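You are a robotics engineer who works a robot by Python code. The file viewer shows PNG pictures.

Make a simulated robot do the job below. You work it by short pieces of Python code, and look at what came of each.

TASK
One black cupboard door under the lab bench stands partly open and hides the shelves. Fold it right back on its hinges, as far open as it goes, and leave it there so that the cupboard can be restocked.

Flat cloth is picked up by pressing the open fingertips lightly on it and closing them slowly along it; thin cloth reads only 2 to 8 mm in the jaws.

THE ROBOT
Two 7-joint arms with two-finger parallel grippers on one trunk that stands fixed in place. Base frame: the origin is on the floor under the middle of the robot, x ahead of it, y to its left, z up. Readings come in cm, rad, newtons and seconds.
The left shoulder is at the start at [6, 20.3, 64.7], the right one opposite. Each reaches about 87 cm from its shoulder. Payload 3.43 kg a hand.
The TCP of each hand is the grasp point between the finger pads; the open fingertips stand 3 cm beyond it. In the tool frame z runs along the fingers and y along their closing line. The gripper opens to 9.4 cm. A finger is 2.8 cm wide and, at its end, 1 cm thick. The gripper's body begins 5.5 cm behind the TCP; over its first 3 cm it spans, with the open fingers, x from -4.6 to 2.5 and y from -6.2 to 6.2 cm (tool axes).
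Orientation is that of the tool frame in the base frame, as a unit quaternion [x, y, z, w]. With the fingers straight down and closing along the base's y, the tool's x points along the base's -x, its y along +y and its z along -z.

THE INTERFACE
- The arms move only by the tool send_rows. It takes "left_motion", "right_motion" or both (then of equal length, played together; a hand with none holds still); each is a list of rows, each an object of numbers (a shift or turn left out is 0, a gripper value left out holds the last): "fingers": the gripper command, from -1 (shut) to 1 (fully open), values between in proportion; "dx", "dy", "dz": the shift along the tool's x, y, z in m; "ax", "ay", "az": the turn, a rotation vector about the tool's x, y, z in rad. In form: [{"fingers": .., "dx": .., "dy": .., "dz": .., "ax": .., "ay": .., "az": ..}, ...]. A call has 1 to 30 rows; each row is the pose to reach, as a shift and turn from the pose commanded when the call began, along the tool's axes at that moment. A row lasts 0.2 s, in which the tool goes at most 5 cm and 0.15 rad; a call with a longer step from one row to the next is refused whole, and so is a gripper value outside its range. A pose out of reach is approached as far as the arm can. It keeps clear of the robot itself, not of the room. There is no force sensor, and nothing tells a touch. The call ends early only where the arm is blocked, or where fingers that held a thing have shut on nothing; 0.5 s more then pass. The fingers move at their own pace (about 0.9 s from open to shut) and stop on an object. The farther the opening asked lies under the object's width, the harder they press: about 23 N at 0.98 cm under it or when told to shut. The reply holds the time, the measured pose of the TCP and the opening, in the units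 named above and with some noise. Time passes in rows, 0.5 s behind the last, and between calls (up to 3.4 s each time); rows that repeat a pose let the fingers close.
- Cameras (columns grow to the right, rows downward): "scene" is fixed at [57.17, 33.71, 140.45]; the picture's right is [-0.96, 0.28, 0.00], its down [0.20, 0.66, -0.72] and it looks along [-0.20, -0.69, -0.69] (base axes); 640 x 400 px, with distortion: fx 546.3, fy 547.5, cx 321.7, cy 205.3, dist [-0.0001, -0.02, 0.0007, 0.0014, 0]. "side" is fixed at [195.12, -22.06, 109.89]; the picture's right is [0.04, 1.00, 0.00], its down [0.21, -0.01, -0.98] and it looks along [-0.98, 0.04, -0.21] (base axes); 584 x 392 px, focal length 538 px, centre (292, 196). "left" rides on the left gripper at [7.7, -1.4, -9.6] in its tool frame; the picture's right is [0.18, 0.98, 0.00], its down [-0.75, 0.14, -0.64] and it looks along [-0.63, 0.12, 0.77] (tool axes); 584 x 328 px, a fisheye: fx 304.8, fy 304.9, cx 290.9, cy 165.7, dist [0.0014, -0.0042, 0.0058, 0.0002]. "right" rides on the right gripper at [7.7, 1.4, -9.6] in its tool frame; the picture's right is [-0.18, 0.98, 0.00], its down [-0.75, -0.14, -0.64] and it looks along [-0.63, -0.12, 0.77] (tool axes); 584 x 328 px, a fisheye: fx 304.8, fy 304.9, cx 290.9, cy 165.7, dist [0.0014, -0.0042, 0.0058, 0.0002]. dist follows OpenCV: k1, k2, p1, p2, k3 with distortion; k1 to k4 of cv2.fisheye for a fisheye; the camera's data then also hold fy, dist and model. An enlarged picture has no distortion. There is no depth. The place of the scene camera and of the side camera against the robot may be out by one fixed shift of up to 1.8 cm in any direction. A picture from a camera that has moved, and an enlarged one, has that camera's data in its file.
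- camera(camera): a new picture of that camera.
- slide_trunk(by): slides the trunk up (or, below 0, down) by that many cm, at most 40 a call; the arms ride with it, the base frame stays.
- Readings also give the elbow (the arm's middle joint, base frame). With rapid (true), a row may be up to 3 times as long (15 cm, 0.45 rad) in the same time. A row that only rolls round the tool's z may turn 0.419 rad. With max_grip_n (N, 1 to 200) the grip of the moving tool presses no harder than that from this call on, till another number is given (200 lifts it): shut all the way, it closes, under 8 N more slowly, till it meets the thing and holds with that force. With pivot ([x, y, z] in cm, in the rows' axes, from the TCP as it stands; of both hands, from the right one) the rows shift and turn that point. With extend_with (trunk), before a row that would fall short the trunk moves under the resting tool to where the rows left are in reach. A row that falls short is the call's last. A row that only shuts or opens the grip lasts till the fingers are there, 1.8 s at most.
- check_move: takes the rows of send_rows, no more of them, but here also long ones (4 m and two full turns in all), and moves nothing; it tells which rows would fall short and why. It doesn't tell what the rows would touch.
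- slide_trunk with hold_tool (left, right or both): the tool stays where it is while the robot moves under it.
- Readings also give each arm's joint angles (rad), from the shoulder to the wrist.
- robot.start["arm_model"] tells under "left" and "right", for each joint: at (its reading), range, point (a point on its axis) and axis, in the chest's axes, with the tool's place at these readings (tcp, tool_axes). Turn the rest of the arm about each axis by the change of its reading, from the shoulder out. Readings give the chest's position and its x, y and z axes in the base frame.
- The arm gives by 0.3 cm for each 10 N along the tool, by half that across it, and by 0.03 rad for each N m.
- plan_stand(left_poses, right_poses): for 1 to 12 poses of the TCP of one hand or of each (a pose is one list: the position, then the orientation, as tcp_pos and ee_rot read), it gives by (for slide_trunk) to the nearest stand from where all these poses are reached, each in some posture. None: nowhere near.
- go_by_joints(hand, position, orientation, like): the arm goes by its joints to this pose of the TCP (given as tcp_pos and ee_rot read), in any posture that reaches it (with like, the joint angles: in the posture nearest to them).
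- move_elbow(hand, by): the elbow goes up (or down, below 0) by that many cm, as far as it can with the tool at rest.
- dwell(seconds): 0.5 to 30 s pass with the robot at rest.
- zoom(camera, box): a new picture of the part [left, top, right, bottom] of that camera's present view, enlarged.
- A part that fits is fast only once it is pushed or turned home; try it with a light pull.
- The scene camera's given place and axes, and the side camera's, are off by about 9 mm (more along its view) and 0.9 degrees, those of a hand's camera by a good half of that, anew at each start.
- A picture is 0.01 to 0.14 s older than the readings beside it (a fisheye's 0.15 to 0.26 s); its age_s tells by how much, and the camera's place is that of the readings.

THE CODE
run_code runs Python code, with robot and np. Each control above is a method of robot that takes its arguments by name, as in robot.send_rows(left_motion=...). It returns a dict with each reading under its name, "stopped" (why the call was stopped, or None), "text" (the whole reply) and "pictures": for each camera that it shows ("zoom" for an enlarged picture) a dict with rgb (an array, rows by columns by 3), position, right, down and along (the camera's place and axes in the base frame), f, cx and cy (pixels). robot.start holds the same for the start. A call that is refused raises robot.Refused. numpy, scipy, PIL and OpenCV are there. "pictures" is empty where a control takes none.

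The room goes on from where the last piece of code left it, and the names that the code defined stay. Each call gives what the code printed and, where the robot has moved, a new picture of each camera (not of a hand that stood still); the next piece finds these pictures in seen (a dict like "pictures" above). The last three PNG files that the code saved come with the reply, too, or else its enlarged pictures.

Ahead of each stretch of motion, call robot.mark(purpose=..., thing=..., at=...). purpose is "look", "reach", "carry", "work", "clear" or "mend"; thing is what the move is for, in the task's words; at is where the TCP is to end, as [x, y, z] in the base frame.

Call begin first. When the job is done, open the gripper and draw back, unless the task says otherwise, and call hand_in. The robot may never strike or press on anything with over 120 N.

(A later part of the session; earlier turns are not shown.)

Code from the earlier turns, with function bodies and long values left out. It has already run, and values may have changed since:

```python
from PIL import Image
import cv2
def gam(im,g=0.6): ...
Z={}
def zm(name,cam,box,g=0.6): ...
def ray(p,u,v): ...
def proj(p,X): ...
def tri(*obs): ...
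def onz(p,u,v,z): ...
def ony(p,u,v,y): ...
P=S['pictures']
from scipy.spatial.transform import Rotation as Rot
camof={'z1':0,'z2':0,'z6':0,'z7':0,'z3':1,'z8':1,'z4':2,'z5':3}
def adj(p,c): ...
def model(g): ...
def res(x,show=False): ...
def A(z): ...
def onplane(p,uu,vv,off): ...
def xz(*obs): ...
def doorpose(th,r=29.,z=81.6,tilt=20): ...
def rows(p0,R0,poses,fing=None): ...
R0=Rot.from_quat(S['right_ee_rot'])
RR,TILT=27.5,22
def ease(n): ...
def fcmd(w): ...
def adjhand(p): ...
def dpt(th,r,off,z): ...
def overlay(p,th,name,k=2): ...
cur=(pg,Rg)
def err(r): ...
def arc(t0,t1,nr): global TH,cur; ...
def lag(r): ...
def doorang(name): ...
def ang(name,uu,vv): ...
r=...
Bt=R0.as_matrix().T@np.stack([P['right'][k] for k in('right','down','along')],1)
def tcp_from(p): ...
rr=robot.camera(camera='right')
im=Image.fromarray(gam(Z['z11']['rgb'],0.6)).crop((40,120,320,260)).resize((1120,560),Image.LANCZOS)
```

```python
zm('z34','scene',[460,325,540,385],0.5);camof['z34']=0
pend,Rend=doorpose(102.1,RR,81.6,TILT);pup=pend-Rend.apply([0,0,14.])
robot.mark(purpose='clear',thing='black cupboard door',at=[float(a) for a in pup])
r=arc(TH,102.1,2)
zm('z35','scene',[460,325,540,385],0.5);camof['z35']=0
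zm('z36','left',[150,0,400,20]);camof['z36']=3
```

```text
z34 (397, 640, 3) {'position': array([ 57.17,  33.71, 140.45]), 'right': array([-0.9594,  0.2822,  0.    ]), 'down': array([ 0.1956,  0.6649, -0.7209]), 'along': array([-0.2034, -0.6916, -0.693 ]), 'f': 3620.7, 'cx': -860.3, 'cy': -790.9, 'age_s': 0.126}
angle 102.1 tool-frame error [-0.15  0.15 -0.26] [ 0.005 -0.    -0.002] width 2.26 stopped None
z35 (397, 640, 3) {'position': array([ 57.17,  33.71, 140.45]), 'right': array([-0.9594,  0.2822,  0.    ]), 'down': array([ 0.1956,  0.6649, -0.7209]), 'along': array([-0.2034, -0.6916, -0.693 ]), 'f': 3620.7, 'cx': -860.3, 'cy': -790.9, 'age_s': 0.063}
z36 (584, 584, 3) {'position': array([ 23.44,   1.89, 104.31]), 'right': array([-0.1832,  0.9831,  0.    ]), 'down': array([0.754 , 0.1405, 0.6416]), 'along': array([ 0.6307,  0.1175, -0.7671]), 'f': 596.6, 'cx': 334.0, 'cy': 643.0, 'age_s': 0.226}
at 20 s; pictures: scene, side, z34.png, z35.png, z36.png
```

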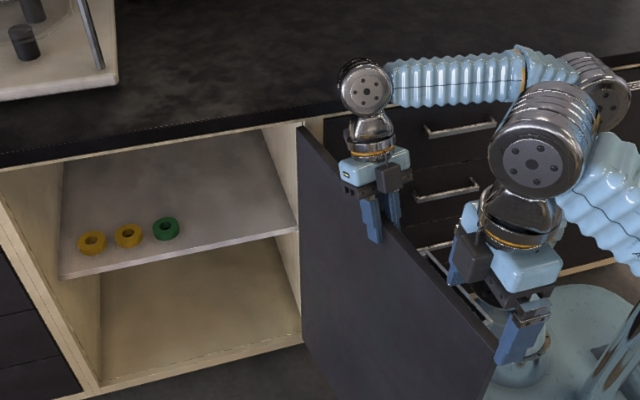

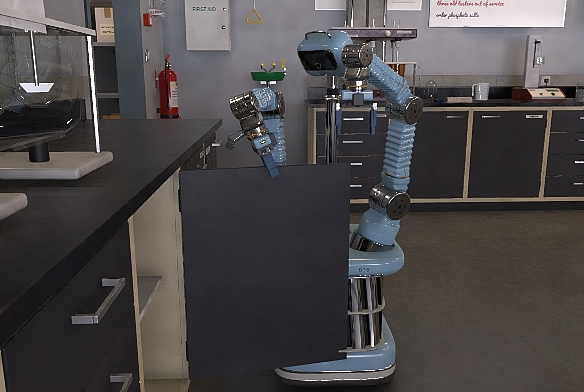

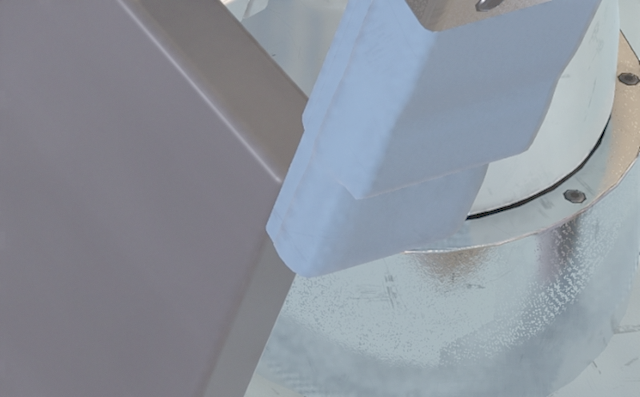

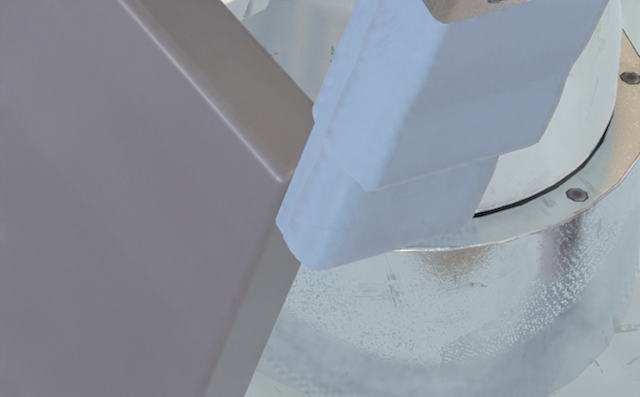

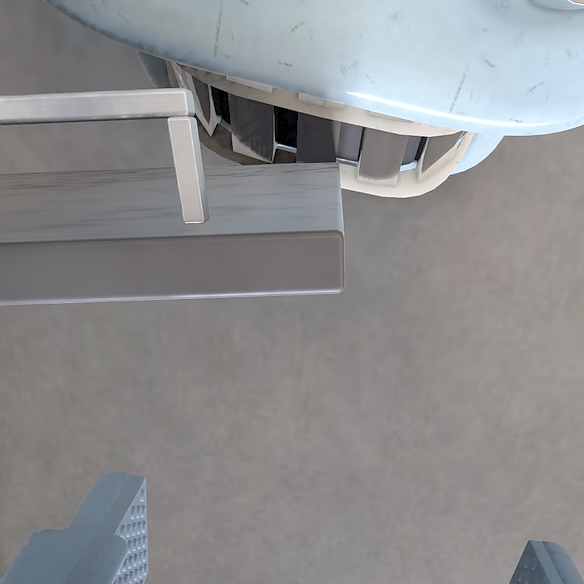

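```python
def edge(name):
    im=Z[name]['rgb'].astype(float).mean(2);out=[]
    for v_ in range(20,150,5):
        c=int(120+v_*0.88);seg=cv2.GaussianBlur(im,(0,0),1.5)[v_,c-35:c+20];k=seg.argmax()
        out.append(c-35+k+0.5*(seg[k-1]-seg[k+1])/(seg[k-1]-2*seg[k]+seg[k+1]))
    return round(float(np.mean(out)),2)
r=arc(TH,101.85,1)
zm('z37','scene',[460,325,540,385],0.5)
print([edge(k) for k in('z34','z35','z37')])
```

```text
angle 101.85 tool-frame error [-0.17  0.08 -0.35] [ 0.003 -0.002  0.003] width 2.26 stopped None
z37 (397, 640, 3) {'position': array([ 57.17,  33.71, 140.45]), 'right': array([-0.9594,  0.2822,  0.    ]), 'down': array([ 0.1956,  0.6649, -0.7209]), 'along': array([-0.2034, -0.6916, -0.693 ]), 'f': 3620.7, 'cx': -860.3, 'cy': -790.9, 'age_s': 0.082}
[191.76, 192.68, 166.83]
at 21 s; pictures: scene, side, z37.png
```

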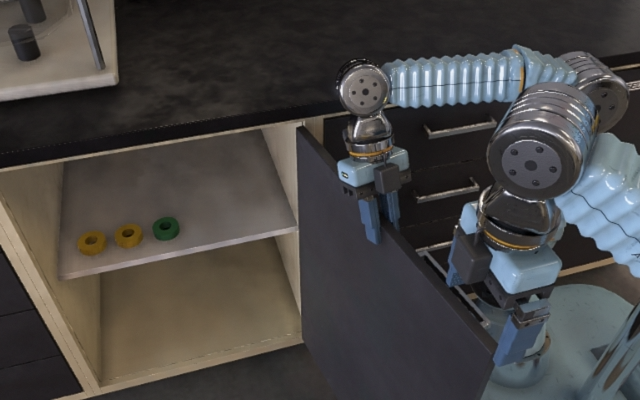

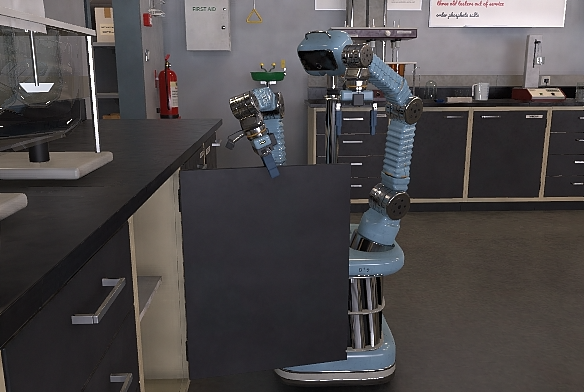

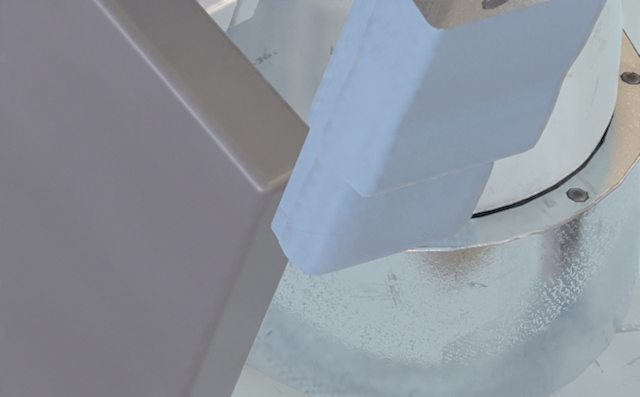

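```python
import matplotlib
matplotlib.use('Agg')
import matplotlib.pyplot as plt
def onpl(p,uv,X0,tilt):
    t=np.radians(tilt);nn=np.array([-np.sin(t),0,np.cos(t)]);oo,d=ray(p,*uv);return oo+d*((X0-oo)@nn)/(d@nn)
sets={'side':(A('z26'),[(225,190),(300,190),(380,187),(430,181),(465,168),(487,145),(496,115),(493,90),(484,66)]),
'left':(A('z24'),[(165,62),(172,90),(183,122),(200,143),(235,162),(340,187),(380,195),(410,197),(435,189),(455,168),(470,142)]),
'right':(adjhand(Z['z18']),[(147,0),(149,60),(155,115),(165,148),(190,175),(220,190)])}
fig,ax=plt.subplots(1,3,figsize=(15,6))
for a,t in zip(ax,(0,12,23)):
    for k,(p,uvs) in sets.items():
        X=np.array([onpl(p,uv,np.array([27.3,0,16.7]),t) for uv in uvs]);a.plot(X[:,1],X[:,0],'.-',label=k)
    a.set_aspect('equal');a.set_title(str(t));a.legend();a.grid()
plt.savefig('pl.png',dpi=80)
```

```text
Traceback (most recent call last):
  File "code28", line 2, in <module>
    import matplotlib
ModuleNotFoundError: No module named 'matplotlib'
at 21 s; pictures: none, as the robot has not moved
```

```python
def onpl(p,uv,X0,tilt):
    t=np.radians(tilt);nn=np.array([-np.sin(t),0,np.cos(t)]);oo,d=ray(p,*uv);return oo+d*((X0-oo)@nn)/(d@nn)
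sets={'side':(A('z26'),[(225,190),(300,190),(380,187),(430,181),(465,168),(487,145),(496,115),(493,90),(484,66)]),
'left':(A('z24'),[(165,62),(172,90),(183,122),(200,143),(235,162),(340,187),(380,195),(410,197),(435,189),(455,168),(470,142)]),
'right':(adjhand(Z['z18']),[(147,0),(149,60),(155,115),(165,148),(190,175),(220,190)])}
im=np.full((900,700,3),255,np.uint8)
for i,t in enumerate((0,12,23)):
    for (k,(p,uvs)),col in zip(sets.items(),[(255,0,0),(0,150,0),(0,0,255)]):
        X=np.array([onpl(p,uv,np.array([27.3,0,16.7]),t) for uv in uvs])
        pts=np.c_[350+X[:,1]*12,i*300+280-(28-X[:,0])*12].astype(np.int32)
        cv2.polylines(im,[pts],False,col,2)
    cv2.putText(im,str(t),(10,i*300+150),0,1,(0,0,0))
Image.fromarray(im).save('pl.png')
# base outline
for z in(6,10,14):
    print(z,[onz(A('z24'),*uv,z)[:2].tolist() for uv in[(140,52),(152,80),(172,102),(345,163),(452,175),(480,160),(503,137)]])
for vv in(200,215,236,312,325,355,385):
    oo,d=ray(A('z26'),290,vv);print(vv,[(x,round(float((oo+d*(x-oo[0])/d[0])[2]),1)) for x in(22,24,25.3,27)])
Image.fromarray(gam(Z['z9']['rgb'],0.6)).crop((190,0,430,390)).resize((720,1170),Image.LANCZOS).save('c2.png')
```

```text
6 [[19.6, -22.58], [21.79, -21.21], [23.34, -18.82], [25.17, 3.1], [23.83, 16.98], [21.72, 20.04], [19.05, 22.12]]
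10 [[19.76, -21.59], [21.86, -20.28], [23.35, -17.99], [25.11, 3.05], [23.81, 16.36], [21.79, 19.29], [19.23, 21.29]]
14 [[19.92, -20.6], [21.93, -19.35], [23.36, -17.15], [25.04, 2.99], [23.8, 15.74], [21.87, 18.55], [19.41, 20.46]]
200 [(22, 12.8), (24, 13.9), (25.3, 14.6), (27, 15.6)]
215 [(22, 11.8), (24, 13.0), (25.3, 13.7), (27, 14.6)]
236 [(22, 10.5), (24, 11.6), (25.3, 12.3), (27, 13.3)]
312 [(22, 5.5), (24, 6.7), (25.3, 7.4), (27, 8.5)]
325 [(22, 4.6), (24, 5.8), (25.3, 6.6), (27, 7.6)]
355 [(22, 2.6), (24, 3.9), (25.3, 4.6), (27, 5.7)]
385 [(22, 0.6), (24, 1.9), (25.3, 2.7), (27, 3.8)]
at 21 s; pictures: pl.png, c2.png
```

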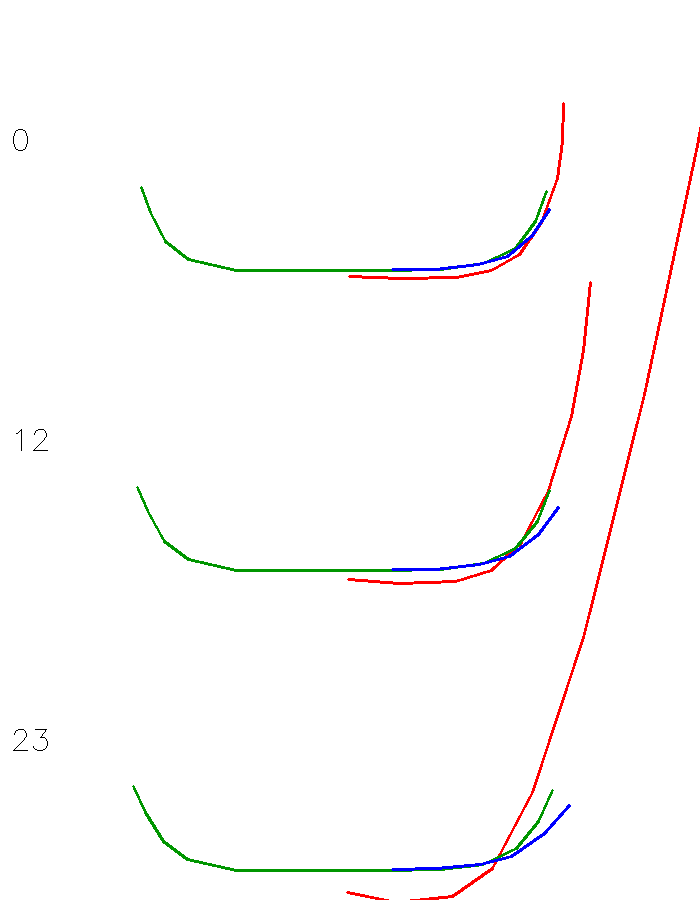

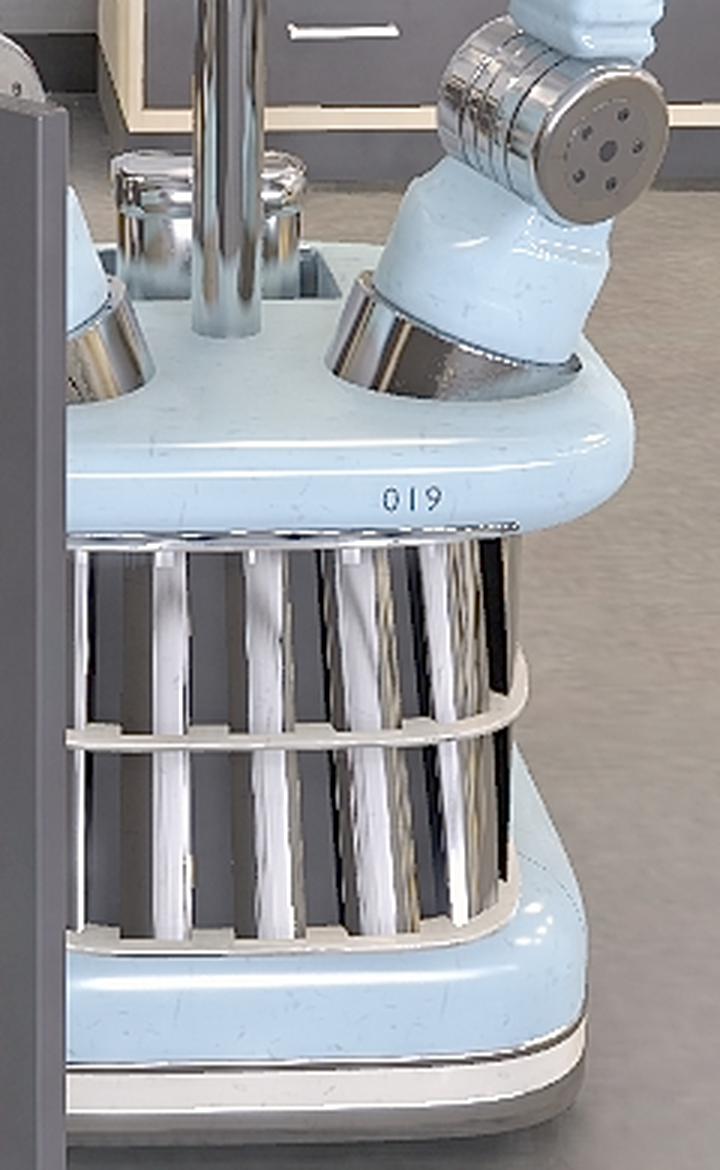

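```python
pe,Re=cur;pup=pe-Re.apply([0,0,14.])
ss=ease(8)
ps=[(pe,Re)]+[(pe+(pup-pe)*s,Re) for s in ss]
rw=rows(pe,Re,ps,[fcmd(4.5)]+list(np.minimum(1,np.linspace(fcmd(6),1.6,8))))
c=robot.check_move(right_motion=rw)['text'];print(c)
if 'every row' in c:
    robot.mark(purpose='clear',thing='black cupboard door',at=[float(a) for a in pup])
    r=robot.send_rows(right_motion=rw);cur=ps[-1];print(r['text'])
    zm('z38','scene',[460,325,540,385],0.5);print(edge('z37'),edge('z38'))
    zm('z39','left',[150,0,400,20]);camof['z39']=3
```

```text
right hand would fall short: row 7, 8, 9 (row 7: joint 6 at its end (1 is at the shoulder); short by 0.3 cm and 0.0 rad; no clear posture reaches the last pose from here; it does with the tool turned by [0.052, -0.244, -0.105] rad about the base axes; with extend_with the robot looks for a place from which the rows are in reach)
at 21 s; pictures: scene, side
```

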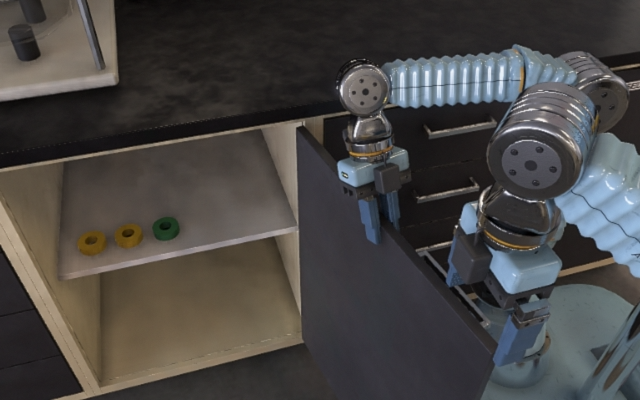

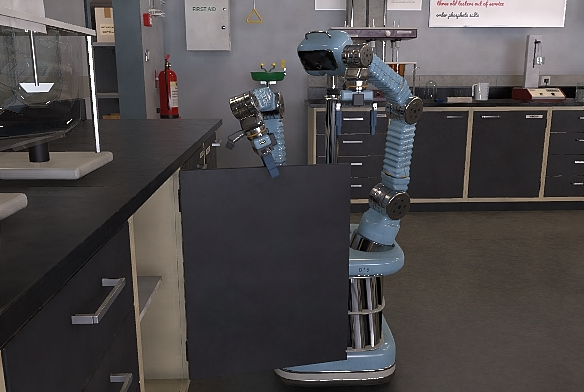

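```python
pup=pe-Re.apply([0,0,16.])+np.array([2,0,0])
ss=ease(9)
def late(s): k=np.clip((s-0.35)/0.65,0,1); return k
ps=[(pe,Re)]+[(pe-Re.apply([0,0,16.*s])+np.array([2*late(s),0,0]),Rot.from_rotvec(np.array([0,-0.33,-0.1])*late(s))*Re) for s in ss]
rw=rows(pe,Re,ps,[fcmd(4.5)]+list(np.minimum(1,np.linspace(fcmd(6),1.6,9))))
c=robot.check_move(right_motion=rw)['text'];print(c)
if 'every row' in c:
    robot.mark(purpose='clear',thing='black cupboard door',at=[float(a) for a in pup])
    r=robot.send_rows(right_motion=rw);cur=ps[-1];print(r['text'])
    zm('z38','scene',[460,325,540,385],0.5);print(edge('z37'),edge('z38'))
    zm('z39','left',[150,0,400,20]);camof['z39']=3
```

```text
every row is in reach
time_s: 23.7
left_tcp_pos: [31.11, 3.27, 94.59]
left_ee_rot: [-0.001, 1.0, 0.0, -0.002]
left_grip_width: 9.37
left_joint angles: [-1.058, 0.22, -0.175, 1.18, -0.201, 2.011, 0.822]
left_elbow: [12.15, 22.87, 98.65]
right_tcp_pos: [34.75, -28.38, 96.69]
right_ee_rot: [0.746, -0.626, -0.015, -0.227]
right_grip_width: 9.4
right_joint angles: [0.941, -0.281, 0.672, 1.258, 0.279, 1.838, -1.948]
right_elbow: [3.66, -25.33, 98.76]
right joints allow a turn about the tool's z of: [5.236, -1.222]
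trunk travel left (down, up): [-20.2, 4.8]
chest position: [0.14, -0.02, 64.69]
chest axes: [[1.0, 0.0, -0.0013], [0.0, 1.0, 0.0006], [0.0013, -0.0006, 1.0]]
z38 (397, 640, 3) {'position': array([ 57.17,  33.71, 140.45]), 'right': array([-0.9594,  0.2822,  0.    ]), 'down': array([ 0.1956,  0.6649, -0.7209]), 'along': array([-0.2034, -0.6916, -0.693 ]), 'f': 3620.7, 'cx': -860.3, 'cy': -790.9, 'age_s': 0.111}
166.83 166.44
z39 (584, 584, 3) {'position': array([ 23.5 ,   1.83, 104.34]), 'right': array([-1.834e-01,  9.831e-01,  2.000e-04]), 'down': array([0.7549, 0.1407, 0.6405]), 'along': array([ 0.6296,  0.1176, -0.768 ]), 'f': 596.6, 'cx': 334.0, 'cy': 643.0, 'age_s': 0.242}
at 24 s; pictures: scene, right, side, z38.png, z39.png
```

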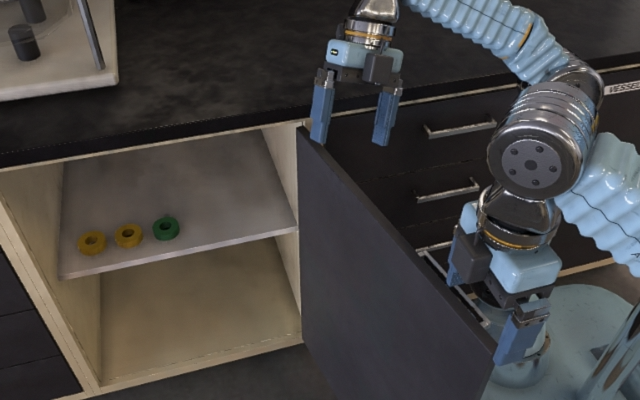

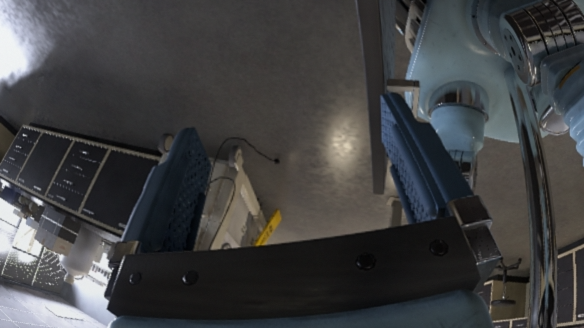

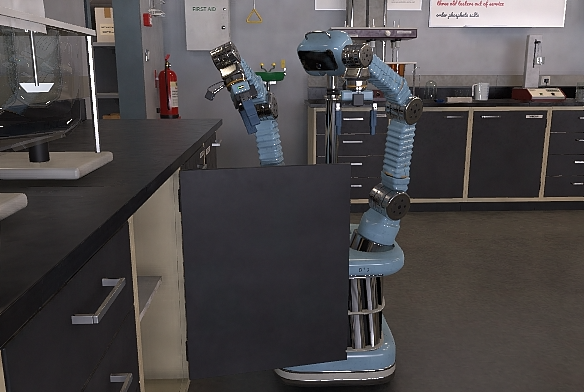

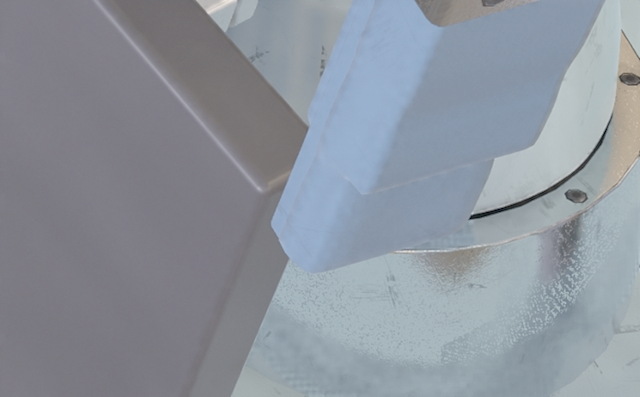

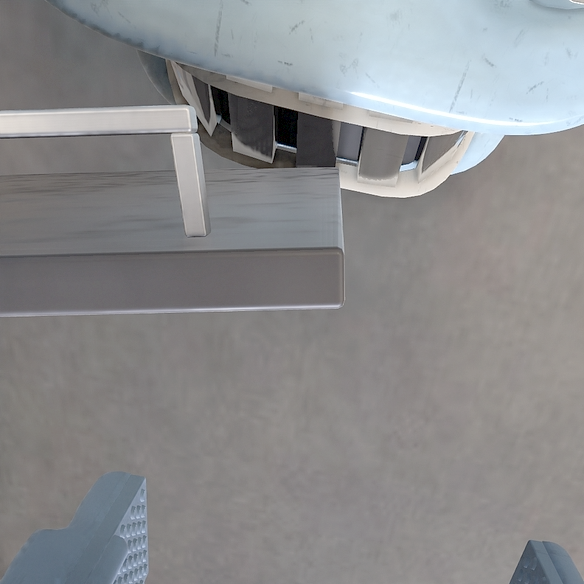

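Request:
hand_in()

```text
Handed in.
```

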